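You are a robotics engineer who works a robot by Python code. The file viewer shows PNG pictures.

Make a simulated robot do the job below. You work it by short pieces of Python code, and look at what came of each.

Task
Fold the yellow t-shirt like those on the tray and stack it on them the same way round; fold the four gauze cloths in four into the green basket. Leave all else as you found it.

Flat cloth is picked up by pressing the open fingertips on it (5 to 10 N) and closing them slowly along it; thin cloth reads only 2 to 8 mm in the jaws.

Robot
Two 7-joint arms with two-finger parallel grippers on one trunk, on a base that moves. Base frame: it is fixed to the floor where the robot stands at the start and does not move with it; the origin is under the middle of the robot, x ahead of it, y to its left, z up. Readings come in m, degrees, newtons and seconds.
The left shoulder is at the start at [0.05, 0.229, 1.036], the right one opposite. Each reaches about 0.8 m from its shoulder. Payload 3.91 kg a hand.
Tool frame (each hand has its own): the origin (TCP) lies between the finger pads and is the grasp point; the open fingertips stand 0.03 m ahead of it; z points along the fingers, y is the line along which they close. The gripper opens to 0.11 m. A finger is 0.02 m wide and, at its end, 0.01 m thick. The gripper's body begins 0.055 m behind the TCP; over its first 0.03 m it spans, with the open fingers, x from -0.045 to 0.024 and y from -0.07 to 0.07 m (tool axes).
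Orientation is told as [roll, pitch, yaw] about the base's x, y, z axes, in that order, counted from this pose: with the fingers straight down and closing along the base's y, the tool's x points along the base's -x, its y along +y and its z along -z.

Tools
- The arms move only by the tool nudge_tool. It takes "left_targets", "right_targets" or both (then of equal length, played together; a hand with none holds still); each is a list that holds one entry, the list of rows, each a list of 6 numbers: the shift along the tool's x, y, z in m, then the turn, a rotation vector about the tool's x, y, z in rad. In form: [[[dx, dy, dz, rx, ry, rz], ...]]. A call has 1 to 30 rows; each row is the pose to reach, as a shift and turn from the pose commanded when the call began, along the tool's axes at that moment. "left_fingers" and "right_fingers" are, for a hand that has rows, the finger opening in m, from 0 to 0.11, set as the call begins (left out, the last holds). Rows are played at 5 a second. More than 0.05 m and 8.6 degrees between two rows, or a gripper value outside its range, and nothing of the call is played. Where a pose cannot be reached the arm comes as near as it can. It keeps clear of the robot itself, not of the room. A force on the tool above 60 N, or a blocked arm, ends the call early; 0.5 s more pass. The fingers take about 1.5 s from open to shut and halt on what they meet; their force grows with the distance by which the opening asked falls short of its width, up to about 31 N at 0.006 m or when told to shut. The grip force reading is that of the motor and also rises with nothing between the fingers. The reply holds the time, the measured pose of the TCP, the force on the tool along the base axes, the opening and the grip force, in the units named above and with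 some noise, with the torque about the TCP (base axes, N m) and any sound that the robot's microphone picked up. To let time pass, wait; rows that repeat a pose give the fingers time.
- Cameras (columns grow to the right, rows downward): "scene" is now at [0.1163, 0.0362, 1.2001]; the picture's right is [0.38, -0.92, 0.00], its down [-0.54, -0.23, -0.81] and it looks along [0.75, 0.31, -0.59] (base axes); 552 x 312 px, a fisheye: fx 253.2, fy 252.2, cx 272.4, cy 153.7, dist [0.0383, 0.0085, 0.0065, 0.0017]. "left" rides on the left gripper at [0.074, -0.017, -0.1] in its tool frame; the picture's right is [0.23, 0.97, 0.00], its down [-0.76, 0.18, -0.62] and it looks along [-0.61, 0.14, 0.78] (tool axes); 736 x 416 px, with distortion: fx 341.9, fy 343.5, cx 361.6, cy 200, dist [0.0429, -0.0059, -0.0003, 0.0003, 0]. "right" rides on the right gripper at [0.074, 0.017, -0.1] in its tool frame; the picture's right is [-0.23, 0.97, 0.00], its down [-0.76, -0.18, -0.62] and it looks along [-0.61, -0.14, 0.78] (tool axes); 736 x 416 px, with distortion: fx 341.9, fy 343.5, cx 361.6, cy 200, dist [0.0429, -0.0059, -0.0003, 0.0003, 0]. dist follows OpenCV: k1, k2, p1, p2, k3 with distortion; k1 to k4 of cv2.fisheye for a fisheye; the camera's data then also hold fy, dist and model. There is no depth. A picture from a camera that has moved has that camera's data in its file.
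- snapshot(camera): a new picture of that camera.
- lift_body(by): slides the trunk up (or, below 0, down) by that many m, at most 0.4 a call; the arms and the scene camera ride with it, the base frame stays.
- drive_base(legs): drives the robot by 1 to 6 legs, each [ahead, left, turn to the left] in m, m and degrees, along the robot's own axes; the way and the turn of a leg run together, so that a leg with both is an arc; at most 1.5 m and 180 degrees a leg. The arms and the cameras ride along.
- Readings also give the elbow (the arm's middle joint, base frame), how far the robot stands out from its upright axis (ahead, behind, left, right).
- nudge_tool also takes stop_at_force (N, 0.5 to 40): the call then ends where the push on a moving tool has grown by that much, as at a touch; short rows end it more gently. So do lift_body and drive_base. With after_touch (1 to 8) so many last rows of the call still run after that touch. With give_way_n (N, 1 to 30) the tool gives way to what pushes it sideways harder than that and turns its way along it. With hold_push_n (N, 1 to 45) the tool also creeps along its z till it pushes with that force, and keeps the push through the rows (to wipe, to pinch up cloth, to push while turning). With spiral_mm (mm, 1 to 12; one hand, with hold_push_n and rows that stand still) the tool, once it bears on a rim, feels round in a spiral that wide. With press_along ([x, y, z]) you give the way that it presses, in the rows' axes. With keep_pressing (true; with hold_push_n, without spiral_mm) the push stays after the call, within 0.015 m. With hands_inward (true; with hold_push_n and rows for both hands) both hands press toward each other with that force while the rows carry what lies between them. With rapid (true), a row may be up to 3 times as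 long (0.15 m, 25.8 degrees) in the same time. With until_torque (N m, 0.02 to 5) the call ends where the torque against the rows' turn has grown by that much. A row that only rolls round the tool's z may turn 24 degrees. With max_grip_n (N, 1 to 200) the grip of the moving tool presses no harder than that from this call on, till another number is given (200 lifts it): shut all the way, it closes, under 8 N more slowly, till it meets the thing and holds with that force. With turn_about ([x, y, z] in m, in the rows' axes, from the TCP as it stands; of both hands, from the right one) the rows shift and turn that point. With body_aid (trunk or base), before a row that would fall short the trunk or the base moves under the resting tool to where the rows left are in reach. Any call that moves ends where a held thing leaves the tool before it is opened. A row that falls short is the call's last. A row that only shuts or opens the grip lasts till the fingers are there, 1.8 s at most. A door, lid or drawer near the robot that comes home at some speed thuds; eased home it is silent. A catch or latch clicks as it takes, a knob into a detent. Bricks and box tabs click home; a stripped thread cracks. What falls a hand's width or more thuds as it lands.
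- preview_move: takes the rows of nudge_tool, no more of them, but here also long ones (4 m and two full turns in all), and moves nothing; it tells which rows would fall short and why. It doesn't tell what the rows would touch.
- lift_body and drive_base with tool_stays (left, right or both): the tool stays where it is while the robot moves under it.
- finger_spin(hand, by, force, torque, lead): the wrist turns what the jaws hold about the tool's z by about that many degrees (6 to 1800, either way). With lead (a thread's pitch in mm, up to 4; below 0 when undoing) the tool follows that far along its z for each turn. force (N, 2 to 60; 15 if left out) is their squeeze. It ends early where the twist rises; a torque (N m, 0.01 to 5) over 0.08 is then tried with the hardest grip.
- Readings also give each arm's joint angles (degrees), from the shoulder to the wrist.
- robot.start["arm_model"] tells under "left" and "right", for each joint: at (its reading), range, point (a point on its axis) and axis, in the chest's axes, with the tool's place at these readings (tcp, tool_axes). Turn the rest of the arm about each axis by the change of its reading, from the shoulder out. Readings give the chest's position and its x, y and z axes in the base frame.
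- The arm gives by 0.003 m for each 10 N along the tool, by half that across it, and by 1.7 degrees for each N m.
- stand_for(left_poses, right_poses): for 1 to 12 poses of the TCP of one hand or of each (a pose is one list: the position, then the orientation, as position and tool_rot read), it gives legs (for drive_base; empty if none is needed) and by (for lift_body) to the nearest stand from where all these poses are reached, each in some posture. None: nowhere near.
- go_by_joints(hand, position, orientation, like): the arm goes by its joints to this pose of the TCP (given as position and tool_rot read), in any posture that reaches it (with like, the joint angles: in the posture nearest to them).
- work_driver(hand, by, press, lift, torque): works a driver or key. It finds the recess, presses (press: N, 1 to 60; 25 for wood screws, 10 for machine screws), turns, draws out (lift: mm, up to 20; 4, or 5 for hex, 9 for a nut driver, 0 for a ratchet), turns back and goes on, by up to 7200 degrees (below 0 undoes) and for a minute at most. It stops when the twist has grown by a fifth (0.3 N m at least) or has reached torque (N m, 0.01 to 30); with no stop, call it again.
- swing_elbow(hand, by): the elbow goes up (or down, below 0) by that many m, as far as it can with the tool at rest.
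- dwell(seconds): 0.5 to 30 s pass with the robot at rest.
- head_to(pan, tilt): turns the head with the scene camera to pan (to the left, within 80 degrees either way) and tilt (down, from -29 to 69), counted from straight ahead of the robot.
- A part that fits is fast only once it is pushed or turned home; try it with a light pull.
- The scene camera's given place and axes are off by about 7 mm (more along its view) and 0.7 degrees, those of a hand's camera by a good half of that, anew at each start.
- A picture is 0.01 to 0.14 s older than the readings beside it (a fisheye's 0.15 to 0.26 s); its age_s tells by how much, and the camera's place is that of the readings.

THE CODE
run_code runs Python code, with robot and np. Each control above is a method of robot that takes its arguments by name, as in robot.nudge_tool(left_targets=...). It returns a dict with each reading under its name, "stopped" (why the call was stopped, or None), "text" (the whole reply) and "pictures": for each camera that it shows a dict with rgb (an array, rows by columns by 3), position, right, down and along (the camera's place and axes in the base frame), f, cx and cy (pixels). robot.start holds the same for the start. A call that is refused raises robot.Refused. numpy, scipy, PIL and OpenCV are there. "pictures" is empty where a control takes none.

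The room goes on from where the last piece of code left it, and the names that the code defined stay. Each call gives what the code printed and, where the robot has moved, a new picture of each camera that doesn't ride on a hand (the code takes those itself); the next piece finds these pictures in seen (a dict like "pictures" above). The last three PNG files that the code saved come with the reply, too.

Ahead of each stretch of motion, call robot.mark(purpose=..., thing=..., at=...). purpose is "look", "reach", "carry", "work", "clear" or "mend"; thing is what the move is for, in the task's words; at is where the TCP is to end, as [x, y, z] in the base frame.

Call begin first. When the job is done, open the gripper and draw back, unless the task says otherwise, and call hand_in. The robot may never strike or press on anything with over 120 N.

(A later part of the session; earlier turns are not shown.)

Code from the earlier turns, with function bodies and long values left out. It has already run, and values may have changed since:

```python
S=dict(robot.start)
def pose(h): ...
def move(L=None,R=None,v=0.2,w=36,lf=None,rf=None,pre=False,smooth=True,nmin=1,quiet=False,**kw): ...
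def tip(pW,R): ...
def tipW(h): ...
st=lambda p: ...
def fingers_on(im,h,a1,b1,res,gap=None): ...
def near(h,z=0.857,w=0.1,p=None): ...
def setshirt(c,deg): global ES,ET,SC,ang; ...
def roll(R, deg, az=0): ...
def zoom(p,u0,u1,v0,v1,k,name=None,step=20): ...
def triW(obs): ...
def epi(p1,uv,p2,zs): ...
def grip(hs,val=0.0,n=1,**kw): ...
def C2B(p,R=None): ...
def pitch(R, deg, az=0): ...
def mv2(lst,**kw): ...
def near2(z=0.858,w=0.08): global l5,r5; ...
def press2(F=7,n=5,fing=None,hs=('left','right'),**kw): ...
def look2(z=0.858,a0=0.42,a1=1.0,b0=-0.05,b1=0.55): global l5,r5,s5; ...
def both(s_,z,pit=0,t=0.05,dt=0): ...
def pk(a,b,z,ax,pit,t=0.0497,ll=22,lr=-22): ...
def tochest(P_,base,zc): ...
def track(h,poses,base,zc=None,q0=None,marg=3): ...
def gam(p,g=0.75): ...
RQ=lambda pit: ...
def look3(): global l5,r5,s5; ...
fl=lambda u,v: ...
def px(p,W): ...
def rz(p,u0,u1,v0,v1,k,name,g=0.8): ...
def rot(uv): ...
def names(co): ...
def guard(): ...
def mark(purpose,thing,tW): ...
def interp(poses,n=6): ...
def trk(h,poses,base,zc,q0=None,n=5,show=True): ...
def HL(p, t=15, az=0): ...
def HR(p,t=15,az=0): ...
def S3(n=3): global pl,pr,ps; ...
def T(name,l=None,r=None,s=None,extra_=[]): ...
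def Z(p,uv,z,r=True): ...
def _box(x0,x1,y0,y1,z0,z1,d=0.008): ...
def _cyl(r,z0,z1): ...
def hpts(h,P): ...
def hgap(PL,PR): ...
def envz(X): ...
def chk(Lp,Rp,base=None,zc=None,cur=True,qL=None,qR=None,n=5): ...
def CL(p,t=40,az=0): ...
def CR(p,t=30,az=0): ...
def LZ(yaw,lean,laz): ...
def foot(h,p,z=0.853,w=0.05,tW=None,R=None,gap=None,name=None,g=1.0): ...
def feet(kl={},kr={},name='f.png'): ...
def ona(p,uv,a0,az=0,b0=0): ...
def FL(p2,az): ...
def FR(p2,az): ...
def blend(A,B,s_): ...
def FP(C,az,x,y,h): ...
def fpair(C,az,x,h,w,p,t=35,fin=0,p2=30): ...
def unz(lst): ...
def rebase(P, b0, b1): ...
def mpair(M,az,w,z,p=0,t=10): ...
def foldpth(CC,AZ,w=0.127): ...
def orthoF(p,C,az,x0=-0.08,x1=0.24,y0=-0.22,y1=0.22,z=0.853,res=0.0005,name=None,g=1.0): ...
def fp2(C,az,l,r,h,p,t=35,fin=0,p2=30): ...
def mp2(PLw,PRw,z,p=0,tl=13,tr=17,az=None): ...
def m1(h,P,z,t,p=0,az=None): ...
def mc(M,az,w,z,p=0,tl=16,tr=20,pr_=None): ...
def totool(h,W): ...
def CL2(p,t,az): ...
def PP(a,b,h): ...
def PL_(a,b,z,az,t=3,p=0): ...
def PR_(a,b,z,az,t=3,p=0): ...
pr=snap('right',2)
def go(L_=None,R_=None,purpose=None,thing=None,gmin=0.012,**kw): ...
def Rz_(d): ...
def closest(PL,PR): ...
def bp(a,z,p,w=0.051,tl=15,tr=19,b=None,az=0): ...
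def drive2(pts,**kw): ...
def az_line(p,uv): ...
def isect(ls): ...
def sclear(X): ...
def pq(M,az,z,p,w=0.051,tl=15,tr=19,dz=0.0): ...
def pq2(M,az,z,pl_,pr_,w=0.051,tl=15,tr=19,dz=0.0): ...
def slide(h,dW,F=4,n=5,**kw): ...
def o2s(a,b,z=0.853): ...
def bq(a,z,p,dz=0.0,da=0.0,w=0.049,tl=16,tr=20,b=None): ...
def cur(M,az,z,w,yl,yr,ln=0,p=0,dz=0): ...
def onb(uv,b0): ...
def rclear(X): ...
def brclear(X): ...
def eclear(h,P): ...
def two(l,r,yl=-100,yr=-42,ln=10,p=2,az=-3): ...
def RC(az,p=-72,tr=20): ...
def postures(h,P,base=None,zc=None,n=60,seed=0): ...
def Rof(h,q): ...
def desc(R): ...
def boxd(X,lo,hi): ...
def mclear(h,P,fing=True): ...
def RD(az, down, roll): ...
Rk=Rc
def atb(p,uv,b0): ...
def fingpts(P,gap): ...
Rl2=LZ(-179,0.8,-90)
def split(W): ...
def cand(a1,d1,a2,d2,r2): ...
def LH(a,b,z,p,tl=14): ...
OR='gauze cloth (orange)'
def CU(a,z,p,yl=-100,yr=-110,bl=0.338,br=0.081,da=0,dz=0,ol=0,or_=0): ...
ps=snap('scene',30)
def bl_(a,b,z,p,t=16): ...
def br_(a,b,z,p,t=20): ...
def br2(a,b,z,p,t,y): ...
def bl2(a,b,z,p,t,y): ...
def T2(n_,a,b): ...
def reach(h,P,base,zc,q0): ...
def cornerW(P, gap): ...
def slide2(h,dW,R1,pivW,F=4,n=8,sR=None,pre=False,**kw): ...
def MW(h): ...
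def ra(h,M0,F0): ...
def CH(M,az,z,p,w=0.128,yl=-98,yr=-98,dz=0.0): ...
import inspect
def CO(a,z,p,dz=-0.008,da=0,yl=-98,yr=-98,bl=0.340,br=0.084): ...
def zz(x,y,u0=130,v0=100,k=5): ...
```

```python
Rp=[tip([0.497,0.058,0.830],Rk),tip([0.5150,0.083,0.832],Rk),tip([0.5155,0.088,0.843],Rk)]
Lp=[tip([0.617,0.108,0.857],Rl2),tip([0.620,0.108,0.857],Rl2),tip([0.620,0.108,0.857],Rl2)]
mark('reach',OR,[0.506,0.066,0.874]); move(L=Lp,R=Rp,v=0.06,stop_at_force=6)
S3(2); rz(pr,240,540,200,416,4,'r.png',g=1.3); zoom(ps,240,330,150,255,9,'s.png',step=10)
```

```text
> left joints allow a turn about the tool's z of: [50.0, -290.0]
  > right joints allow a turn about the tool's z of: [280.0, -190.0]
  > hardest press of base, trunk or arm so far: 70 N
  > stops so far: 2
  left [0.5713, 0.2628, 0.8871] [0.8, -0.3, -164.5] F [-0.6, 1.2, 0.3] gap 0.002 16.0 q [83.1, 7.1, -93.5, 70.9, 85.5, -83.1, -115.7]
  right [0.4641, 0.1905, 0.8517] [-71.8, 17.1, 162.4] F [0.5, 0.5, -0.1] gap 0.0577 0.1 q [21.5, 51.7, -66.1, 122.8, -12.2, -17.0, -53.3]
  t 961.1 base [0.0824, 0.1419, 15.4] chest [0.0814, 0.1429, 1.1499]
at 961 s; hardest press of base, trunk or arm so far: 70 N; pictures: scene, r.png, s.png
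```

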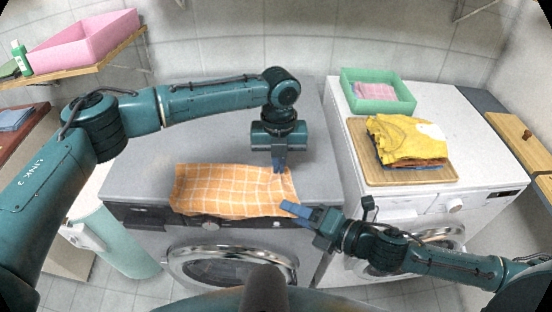

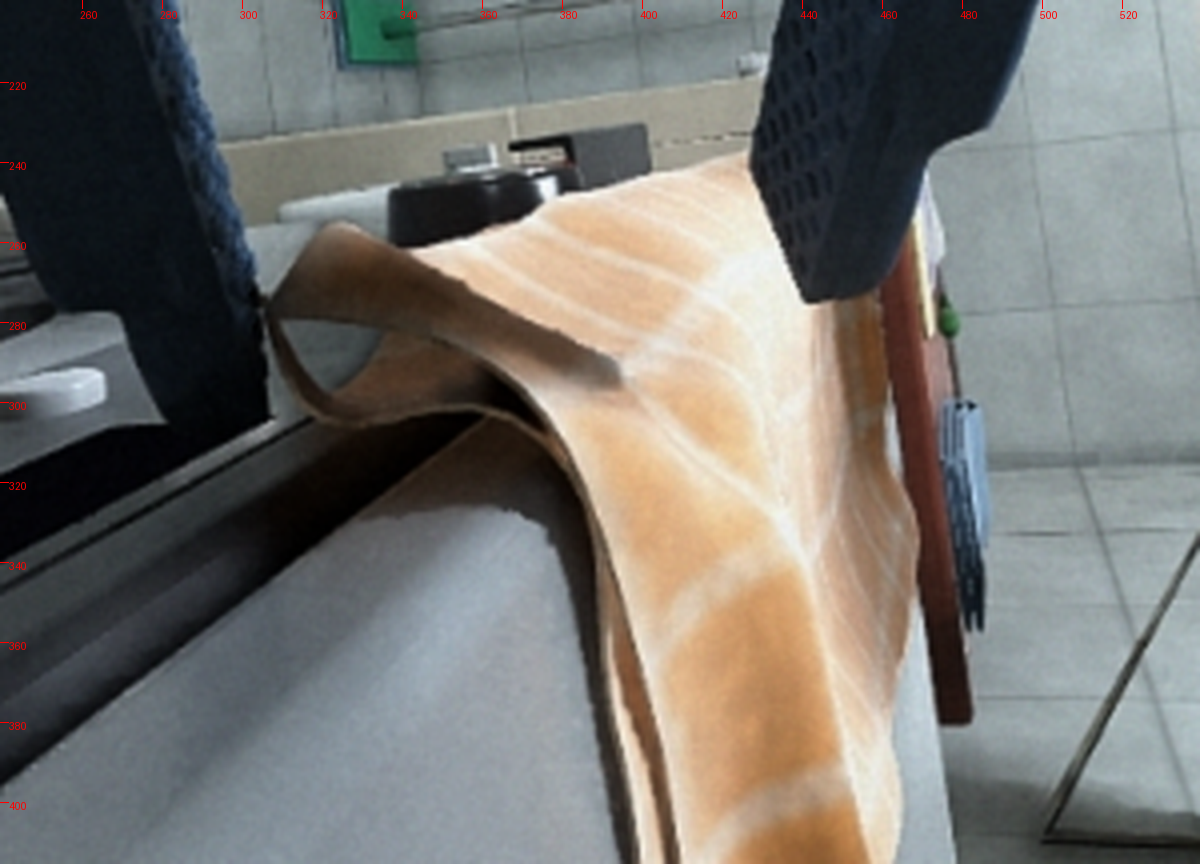

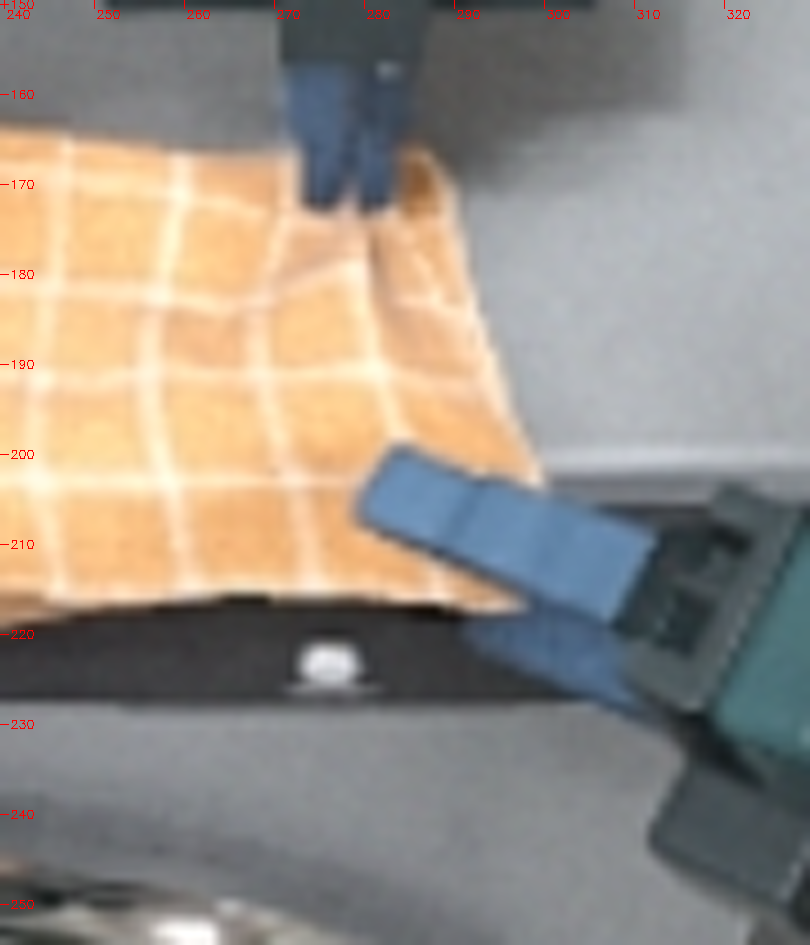

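```python
Rp=[tip([0.508,0.089,0.850],Rk),tip([0.501,0.091,0.863],Rk),tip([0.500,0.093,0.875],Rk),tip([0.504,0.095,0.883],Rk)]
move(R=Rp,v=0.025,stop_at_force=6)
S3(2); rz(pr,240,540,200,416,4,'r.png',g=1.3); zoom(ps,240,330,150,255,9,'s.png',step=10)
```

```text
> right joints allow a turn about the tool's z of: [260.0, -190.0]
  > hardest press of base, trunk or arm so far: 70 N
  > stops so far: 2
  right [0.4518, 0.1939, 0.8917] [-72.5, 17.3, 162.2] F [0.3, 0.5, -0.2] gap 0.0577 0.0 q [25.2, 53.7, -67.4, 130.4, -8.4, -23.2, -54.2]
  t 963.7 base [0.0824, 0.1419, 15.4] chest [0.0814, 0.143, 1.1499]
at 964 s; hardest press of base, trunk or arm so far: 70 N; pictures: scene, r.png, s.png
```

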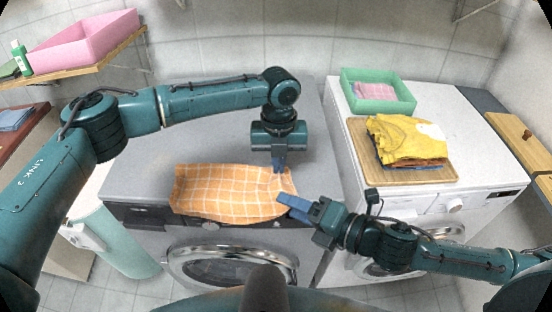

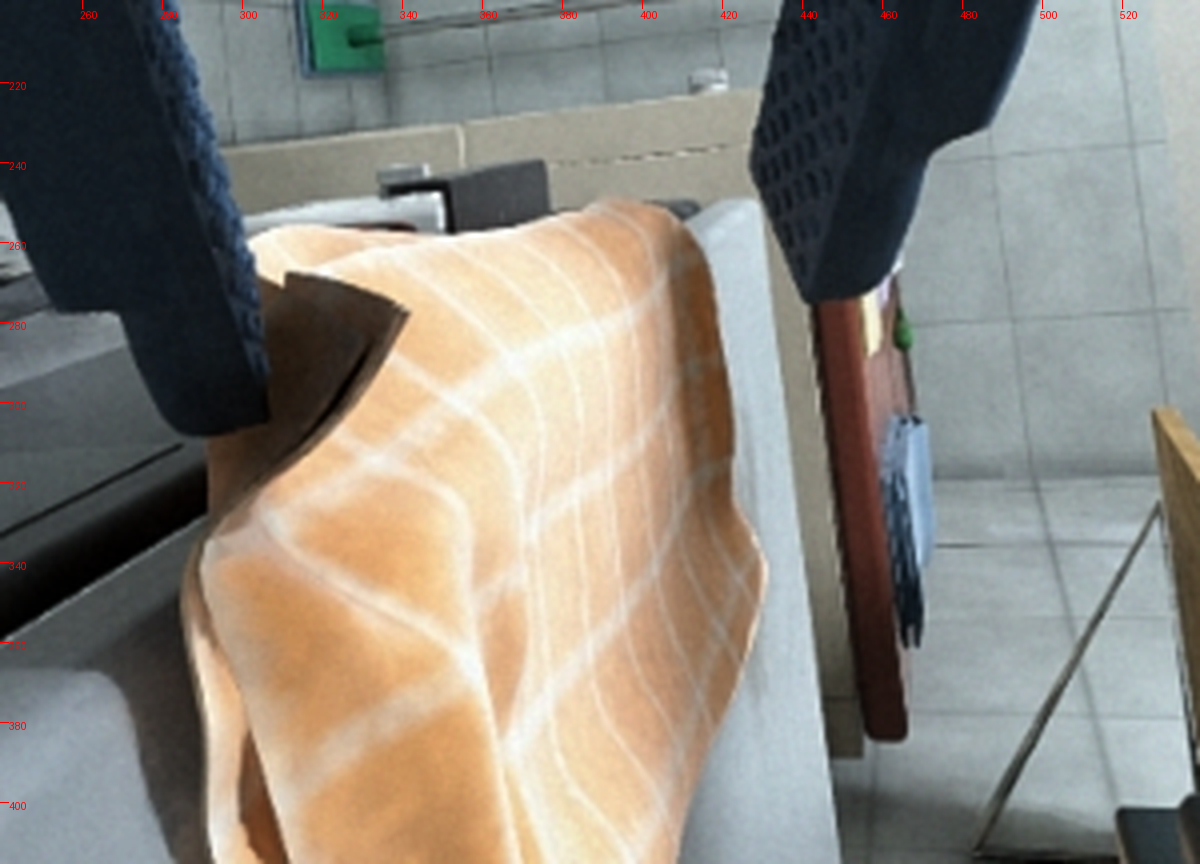

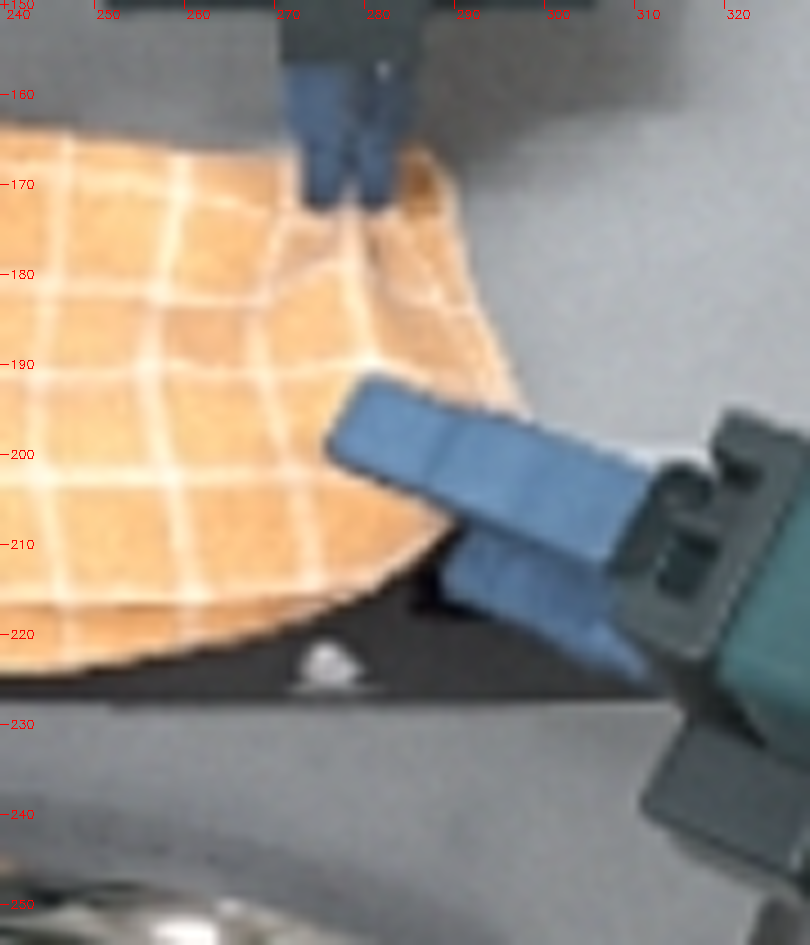

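```python
mark('reach',OR,[0.500,0.068,0.876])
move(R=[tip([0.511,0.093,0.877],Rk),tip([0.518,0.090,0.868],Rk)],v=0.011,rf=0.0,max_grip_n=12,nmin=10)
print(S['right_finger_gap'])
if S['right_finger_gap']>0.005: grip('right',0.0,1,max_grip_n=12)
S3(2); rz(pr,280,500,200,416,4,'r.png',g=1.3); zoom(ps,240,330,150,255,9,'s.png',step=10); print(tipW('left'),tipW('right'),S['right_finger_gap'],S['right_gripper_force'])
```

```text
> right joints allow a turn about the tool's z of: [270.0, -190.0]
  > hardest press of base, trunk or arm so far: 70 N
  > stops so far: 2
  right [0.4669, 0.1926, 0.8768] [-72.1, 17.1, 162.0] F [-0.3, 0.5, 0.1] gap 0.0096 0.1 q [25.5, 53.1, -67.3, 126.3, -8.2, -20.3, -53.9]
  t 966.6 base [0.0824, 0.1419, 15.4] chest [0.0814, 0.143, 1.1499]
0.0096
  right tip [0.5183 0.0895 0.868 ] F [-0.1, 0.5, 0.2] gap 0.0006 31.2 t 967.0
[0.6194 0.1078 0.8571] [0.5183 0.0895 0.868 ] 0.0006 31.2
at 967 s; hardest press of base, trunk or arm so far: 70 N; pictures: scene, r.png, s.png
```

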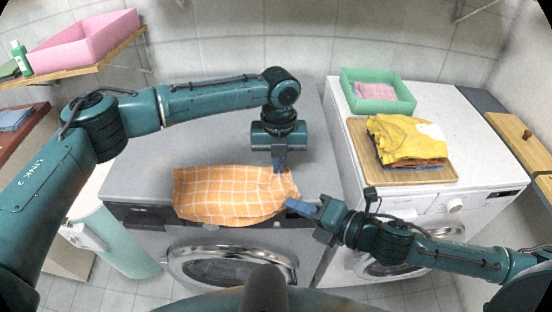

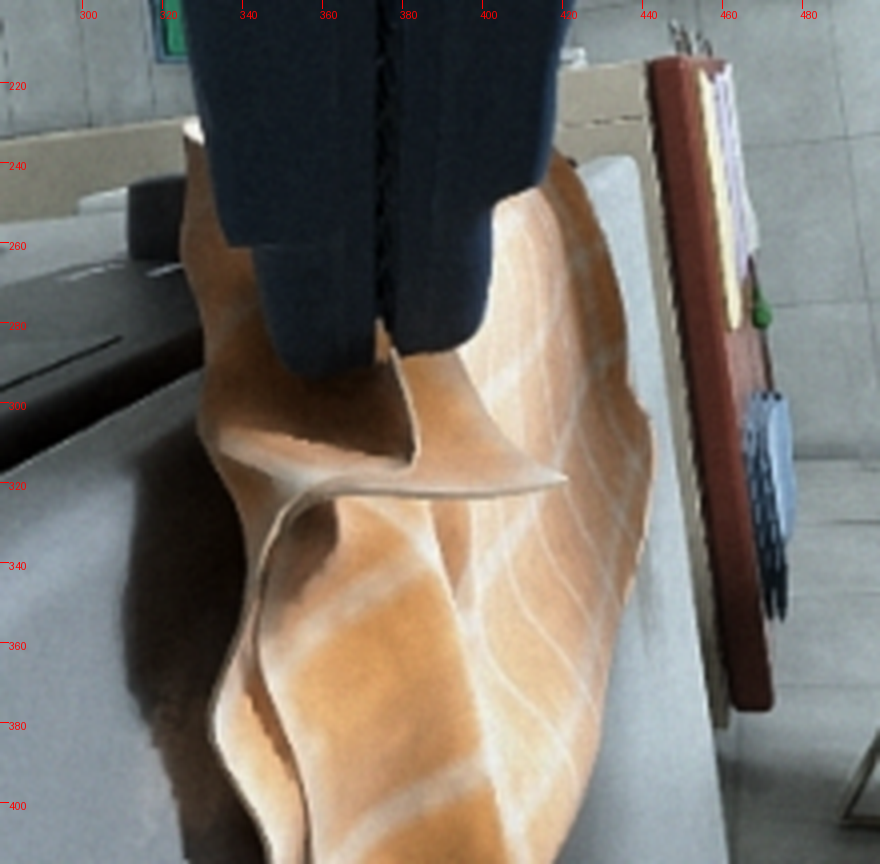

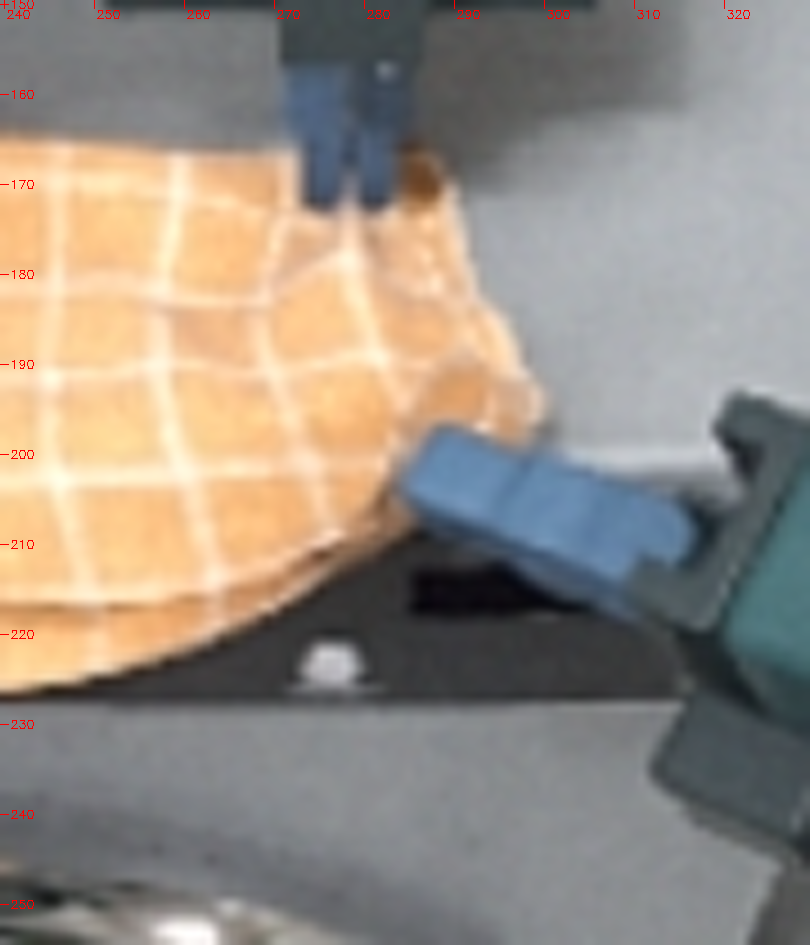

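```python
mark('mend',OR,[0.488,0.066,0.881])
move(R=[tip([0.505,0.086,0.868],Rk)],v=0.03,quiet=True)
move(R=[tip([0.505,0.089,0.872],Rk)],v=0.005,rf=0.058,nmin=6,quiet=True)
if S['right_finger_gap']<0.055: grip('right',0.058,1)
S3(2); rz(pr,240,540,200,416,4,'r.png',g=1.3); zoom(ps,160,330,150,255,6,'s.png',step=10); print(tipW('right'),S['right_finger_gap'],S['left_finger_gap'])
```

```text
> right joints allow a turn about the tool's z of: [270.0, -190.0]
  > hardest press of base, trunk or arm so far: 70 N
  > stops so far: 2
  > right joints allow a turn about the tool's z of: [270.0, -190.0]
  > hardest press of base, trunk or arm so far: 70 N
  > stops so far: 2
[0.5046 0.0888 0.872 ] 0.0577 0.002
at 971 s; hardest press of base, trunk or arm so far: 70 N; pictures: scene, r.png, s.png
```

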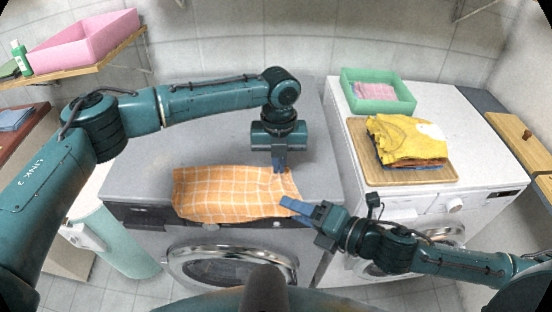

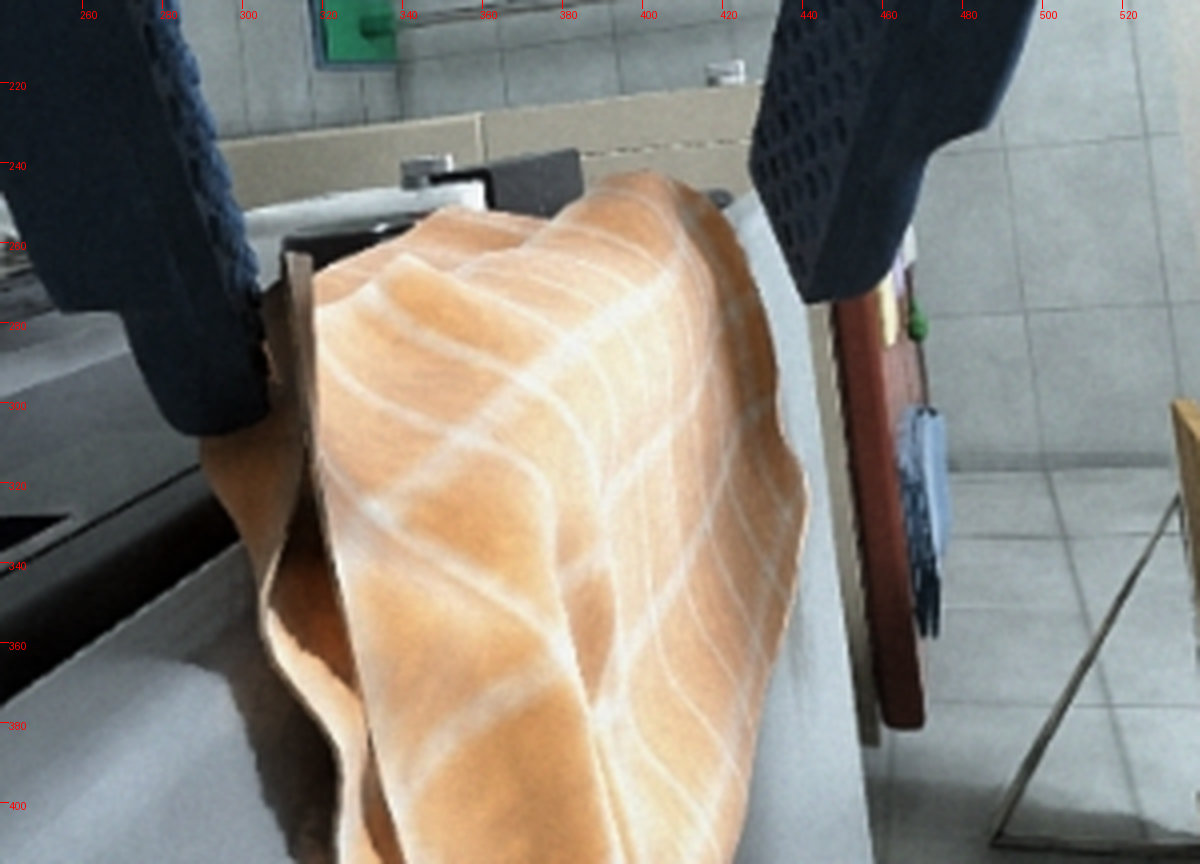

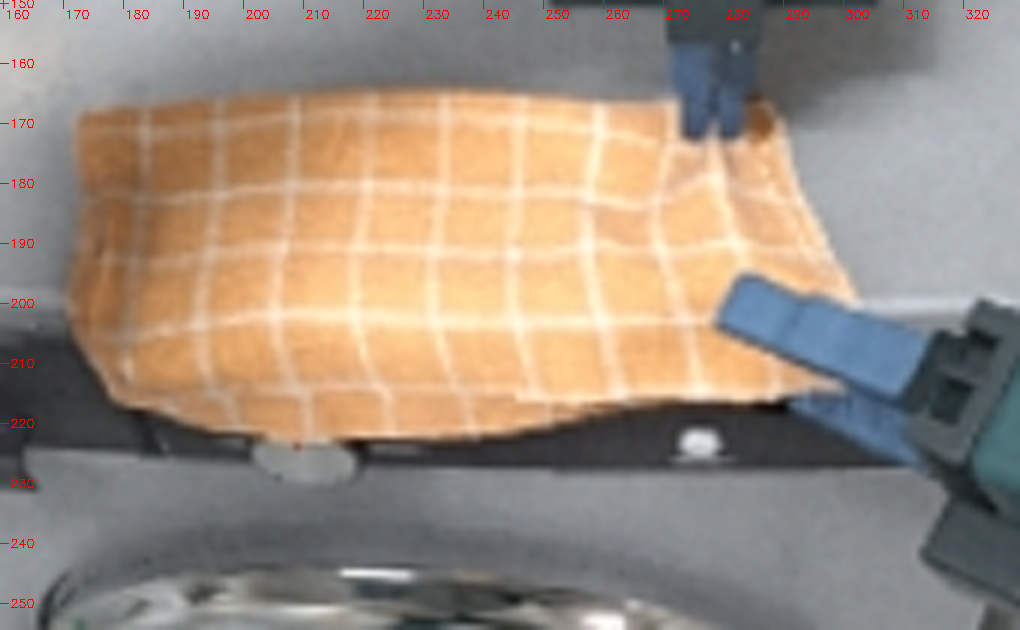

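```python
move(R=[tip([0.506,0.091,0.863],Rk),tip([0.510,0.101,0.863],Rk),tip([0.511,0.102,0.870],Rk)],v=0.025,stop_at_force=5,quiet=True)
S3(2); rz(pr,240,540,200,416,4,'r.png',g=1.3); zoom(ps,240,330,150,255,9,'s.png',step=10); print(tipW('right'),S['right_wrist_force'])
```

```text
> right joints allow a turn about the tool's z of: [250.0, -190.0]
  > hardest press of base, trunk or arm so far: 70 N
  > stops so far: 2
[0.5108 0.1024 0.8701] [0.1, 0.2, 0.3]
at 973 s; hardest press of base, trunk or arm so far: 70 N; pictures: scene, r.png, s.png
```

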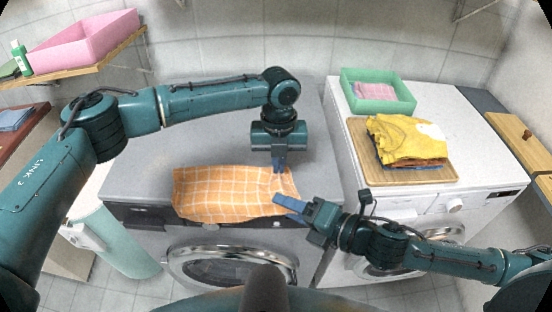

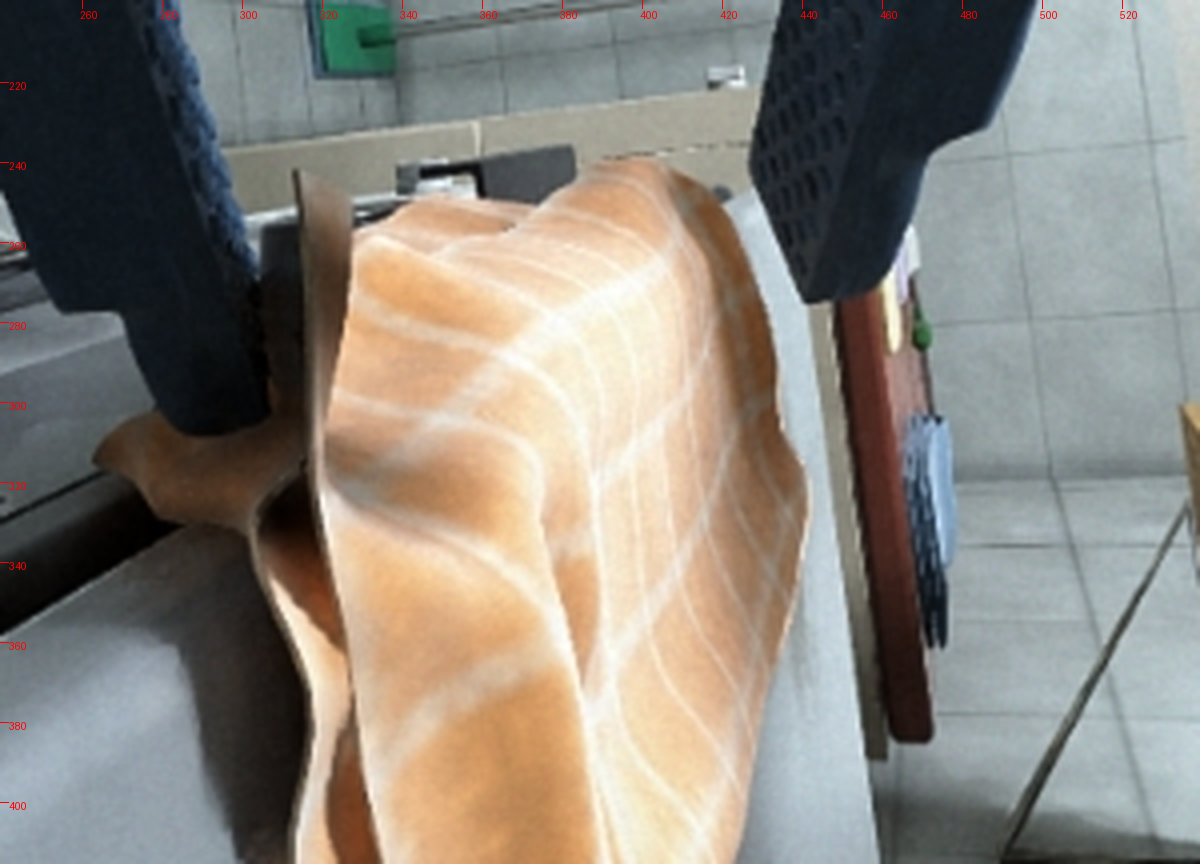

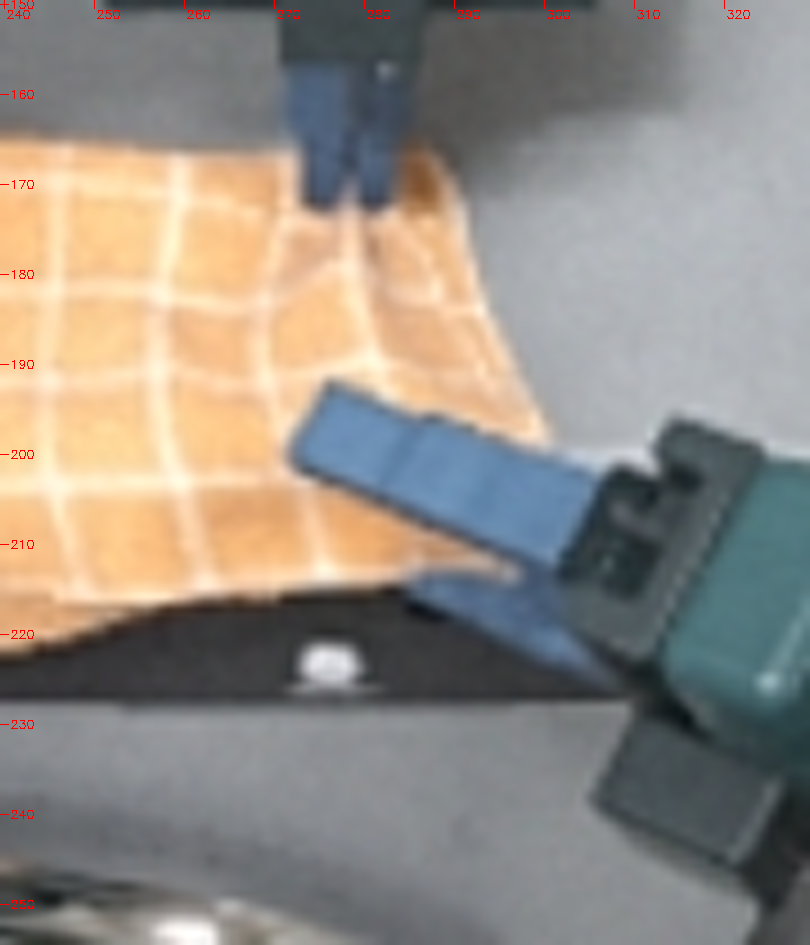

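```python
mark('mend',OR,[0.48,0.05,0.845])
move(R=[tip([0.500,0.088,0.871],Rk),tip([0.494,0.074,0.856],Rk),tip([0.496,0.070,0.836],Rk)],v=0.05,quiet=True)
S3(3); rz(pr,240,540,200,416,4,'r.png',g=1.3); zoom(ps,240,330,150,255,9,'s.png',step=10); print(tipW('right'),S['right_wrist_force'])
```

```text
> right joints allow a turn about the tool's z of: [310.0, -190.0]
  > hardest press of base, trunk or arm so far: 70 N
  > stops so far: 2
[0.4961 0.0704 0.8355] [0.1, 0.5, 0.0]
at 975 s; hardest press of base, trunk or arm so far: 70 N; pictures: scene, r.png, s.png
```

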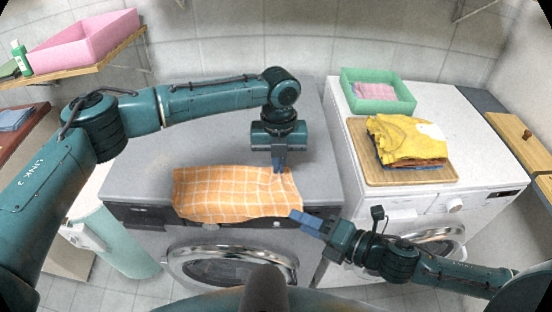

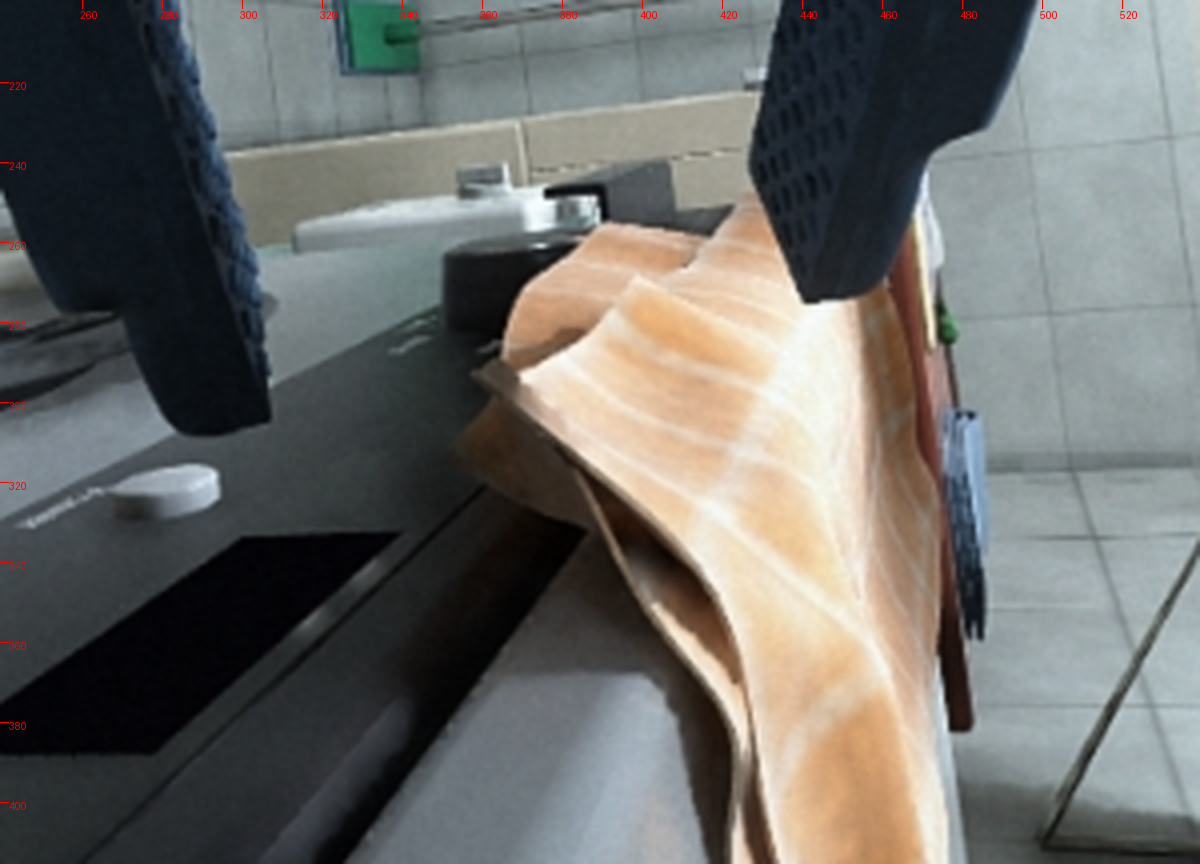

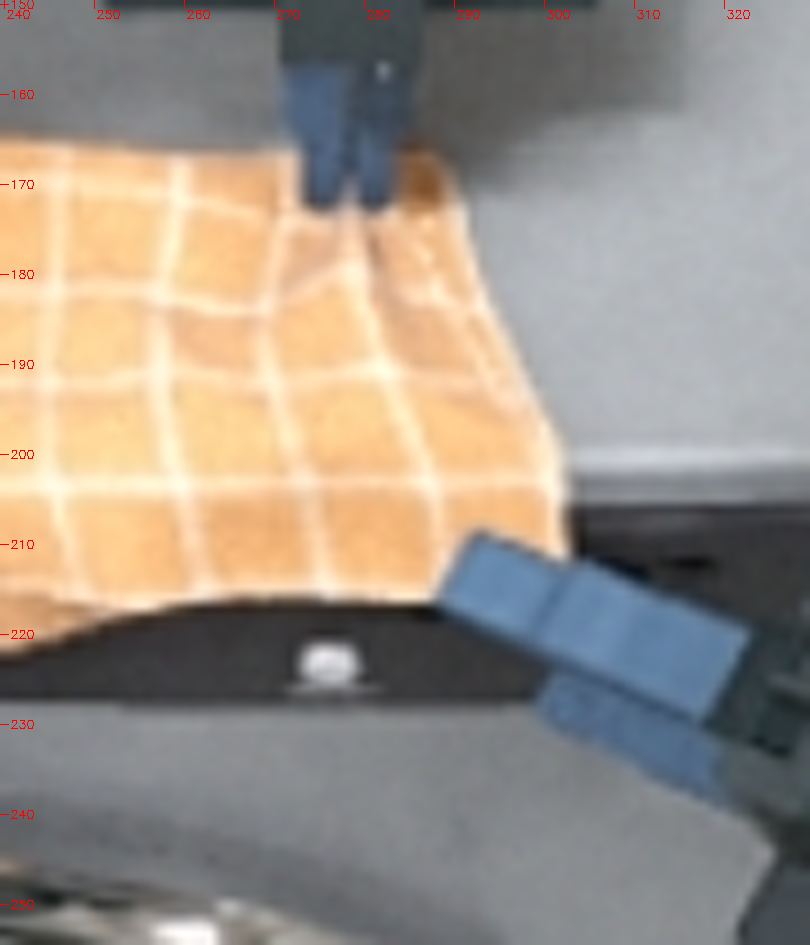

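```python
for nm,uv,b0 in[('corner',(358,293),0.056),('corner',(358,293),0.062),('low',(353,312),0.075),('low',(353,312),0.09),('low',(353,312),0.11),('low2',(385,331),0.09),('low2',(385,331),0.12),('edge',(382,316),0.056),('top hem1',(370,293),0.086)]: print(nm,b0,atb(pr,uv,b0))
T('l1 edge',r=(410,335),s=(301,203))
T('hem 2in',r=(383,285),s=(275.5,216))
rz(pr,330,450,260,360,9,'r.png',g=1.8)
```

```text
corner 0.056 [0.5037 0.056  0.8331]
corner 0.062 [0.5049 0.062  0.8309]
low 0.075 [0.5158 0.075  0.8227]
low 0.09 [0.5196 0.09   0.8168]
low 0.11 [0.5247 0.11   0.809 ]
low2 0.09 [0.5294 0.09   0.8324]
low2 0.12 [0.5389 0.12   0.8235]
edge 0.056 [0.513 0.056 0.842]
top hem1 0.086 [0.5099 0.086  0.8282]
l1 edge [0.5258 0.0624 0.8527] [0.0038, 0.0038]
hem 2in [0.5124 0.1151 0.8273] [0.0008, 0.0008]
at 975 s; hardest press of base, trunk or arm so far: 70 N; pictures: r.png
```

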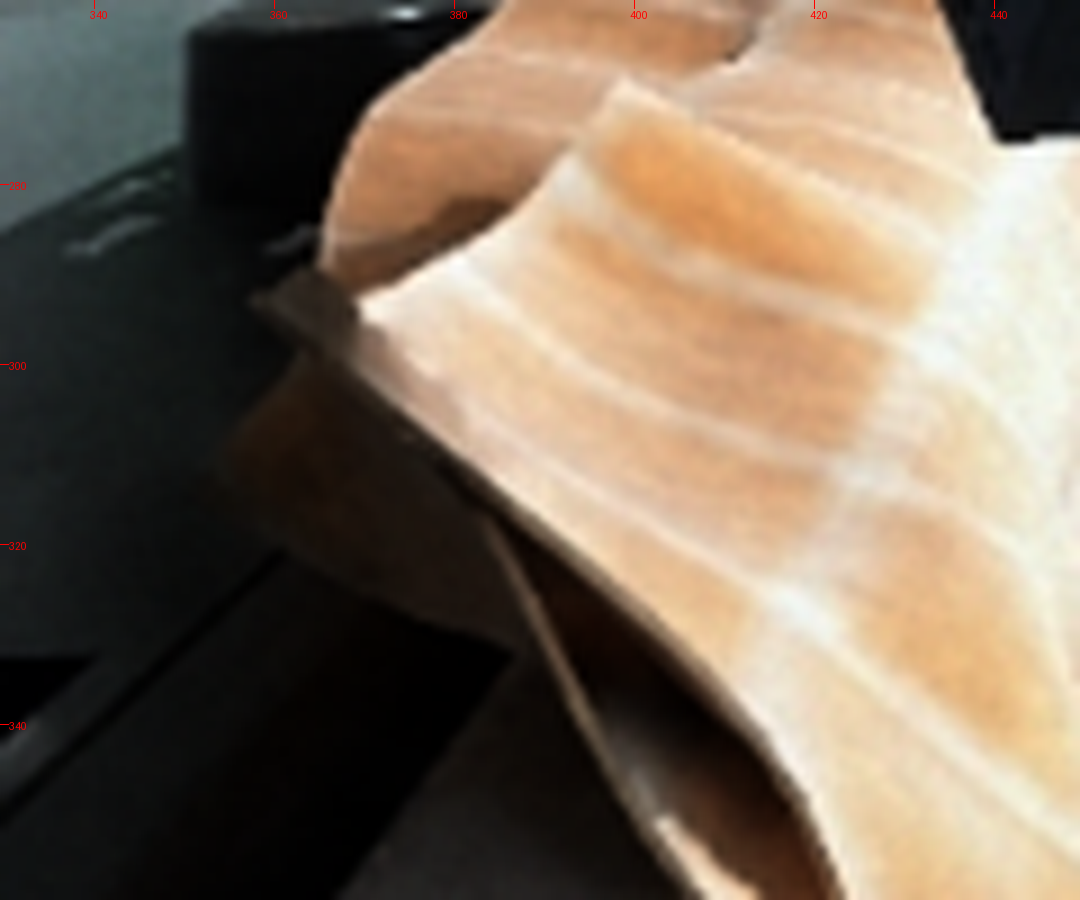

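```python
mark('reach',OR,[0.494,0.068,0.880])
move(R=[tip([0.505,0.082,0.835],Rk),tip([0.513,0.092,0.838],Rk),tip([0.513,0.092,0.853],Rk),tip([0.5115,0.092,0.869],Rk)],v=0.035,stop_at_force=5,quiet=True)
S3(2); rz(pr,240,540,200,416,4,'r.png',g=1.5); zoom(ps,240,330,150,255,9,'s.png',step=10); print(tipW('right'),S['right_wrist_force'])
```

```text
> right joints allow a turn about the tool's z of: [270.0, -190.0]
  > hardest press of base, trunk or arm so far: 70 N
  > stops so far: 2
[0.5113 0.0913 0.8691] [0.4, 0.3, -0.1]
at 978 s; hardest press of base, trunk or arm so far: 70 N; pictures: scene, r.png, s.png
```

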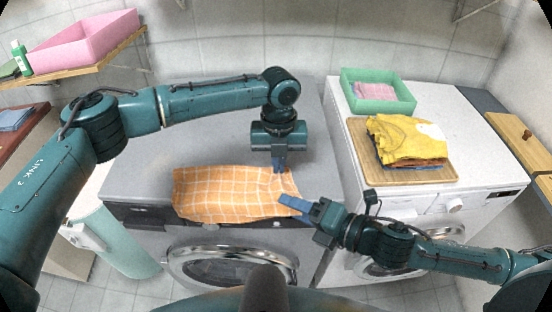

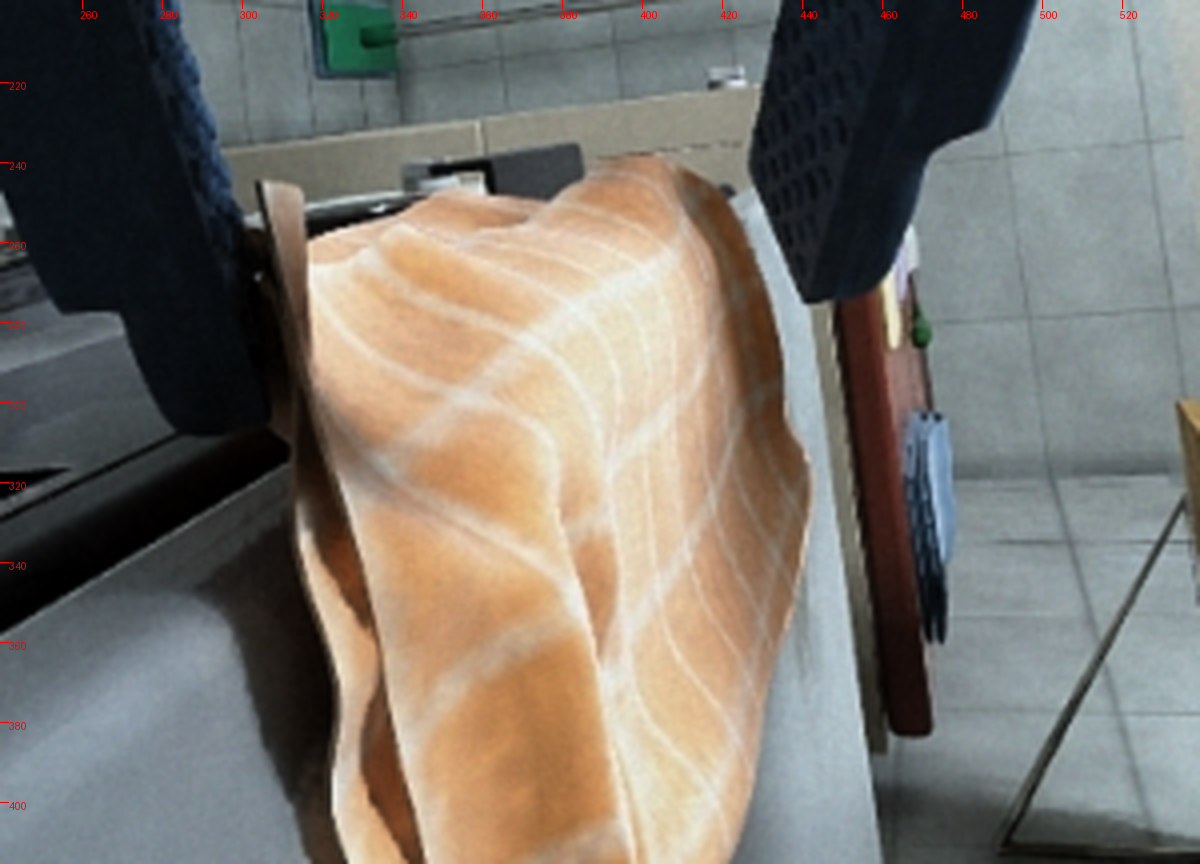

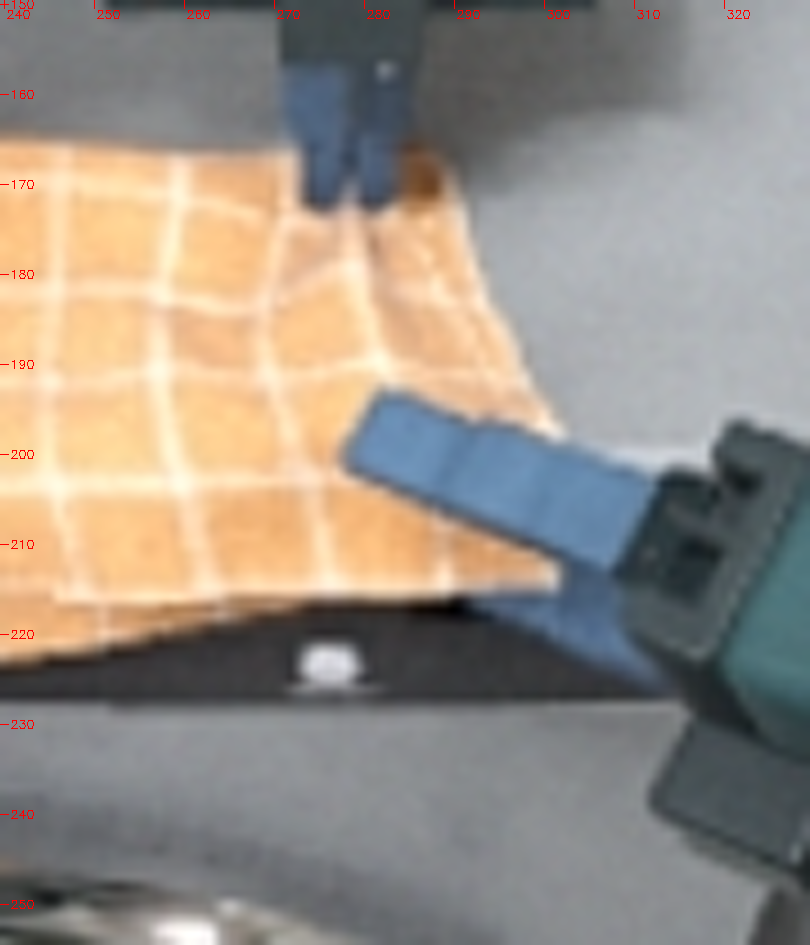

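```python
move(R=[tip([0.5125,0.083,0.847],Rk)],v=0.009,rf=0.0,max_grip_n=12,nmin=14)
print(S['right_finger_gap'])
if S['right_finger_gap']>0.004: grip('right',0.0,1,max_grip_n=12)
S3(2); rz(pr,280,500,200,416,4,'r.png',g=1.3); zoom(ps,240,330,150,255,9,'s.png',step=10); print(tipW('left'),tipW('right'),S['right_finger_gap'],S['right_gripper_force'],S['right_wrist_force'])
```

```text
> right joints allow a turn about the tool's z of: [290.0, -190.0]
  > hardest press of base, trunk or arm so far: 70 N
  > stops so far: 2
  right [0.4633, 0.1849, 0.856] [-72.1, 17.2, 162.4] F [0.0, 0.5, -0.1] gap 0.0023 12.7 q [21.2, 53.2, -65.7, 123.8, -12.9, -16.3, -52.2]
  t 983.7 base [0.0824, 0.1419, 15.4] chest [0.0814, 0.143, 1.1499]
0.0023
[0.6194 0.1078 0.857 ] [0.5128 0.0831 0.8472] 0.0023 12.7 [0.0, 0.5, -0.1]
at 984 s; hardest press of base, trunk or arm so far: 70 N; pictures: scene, r.png, s.png
```

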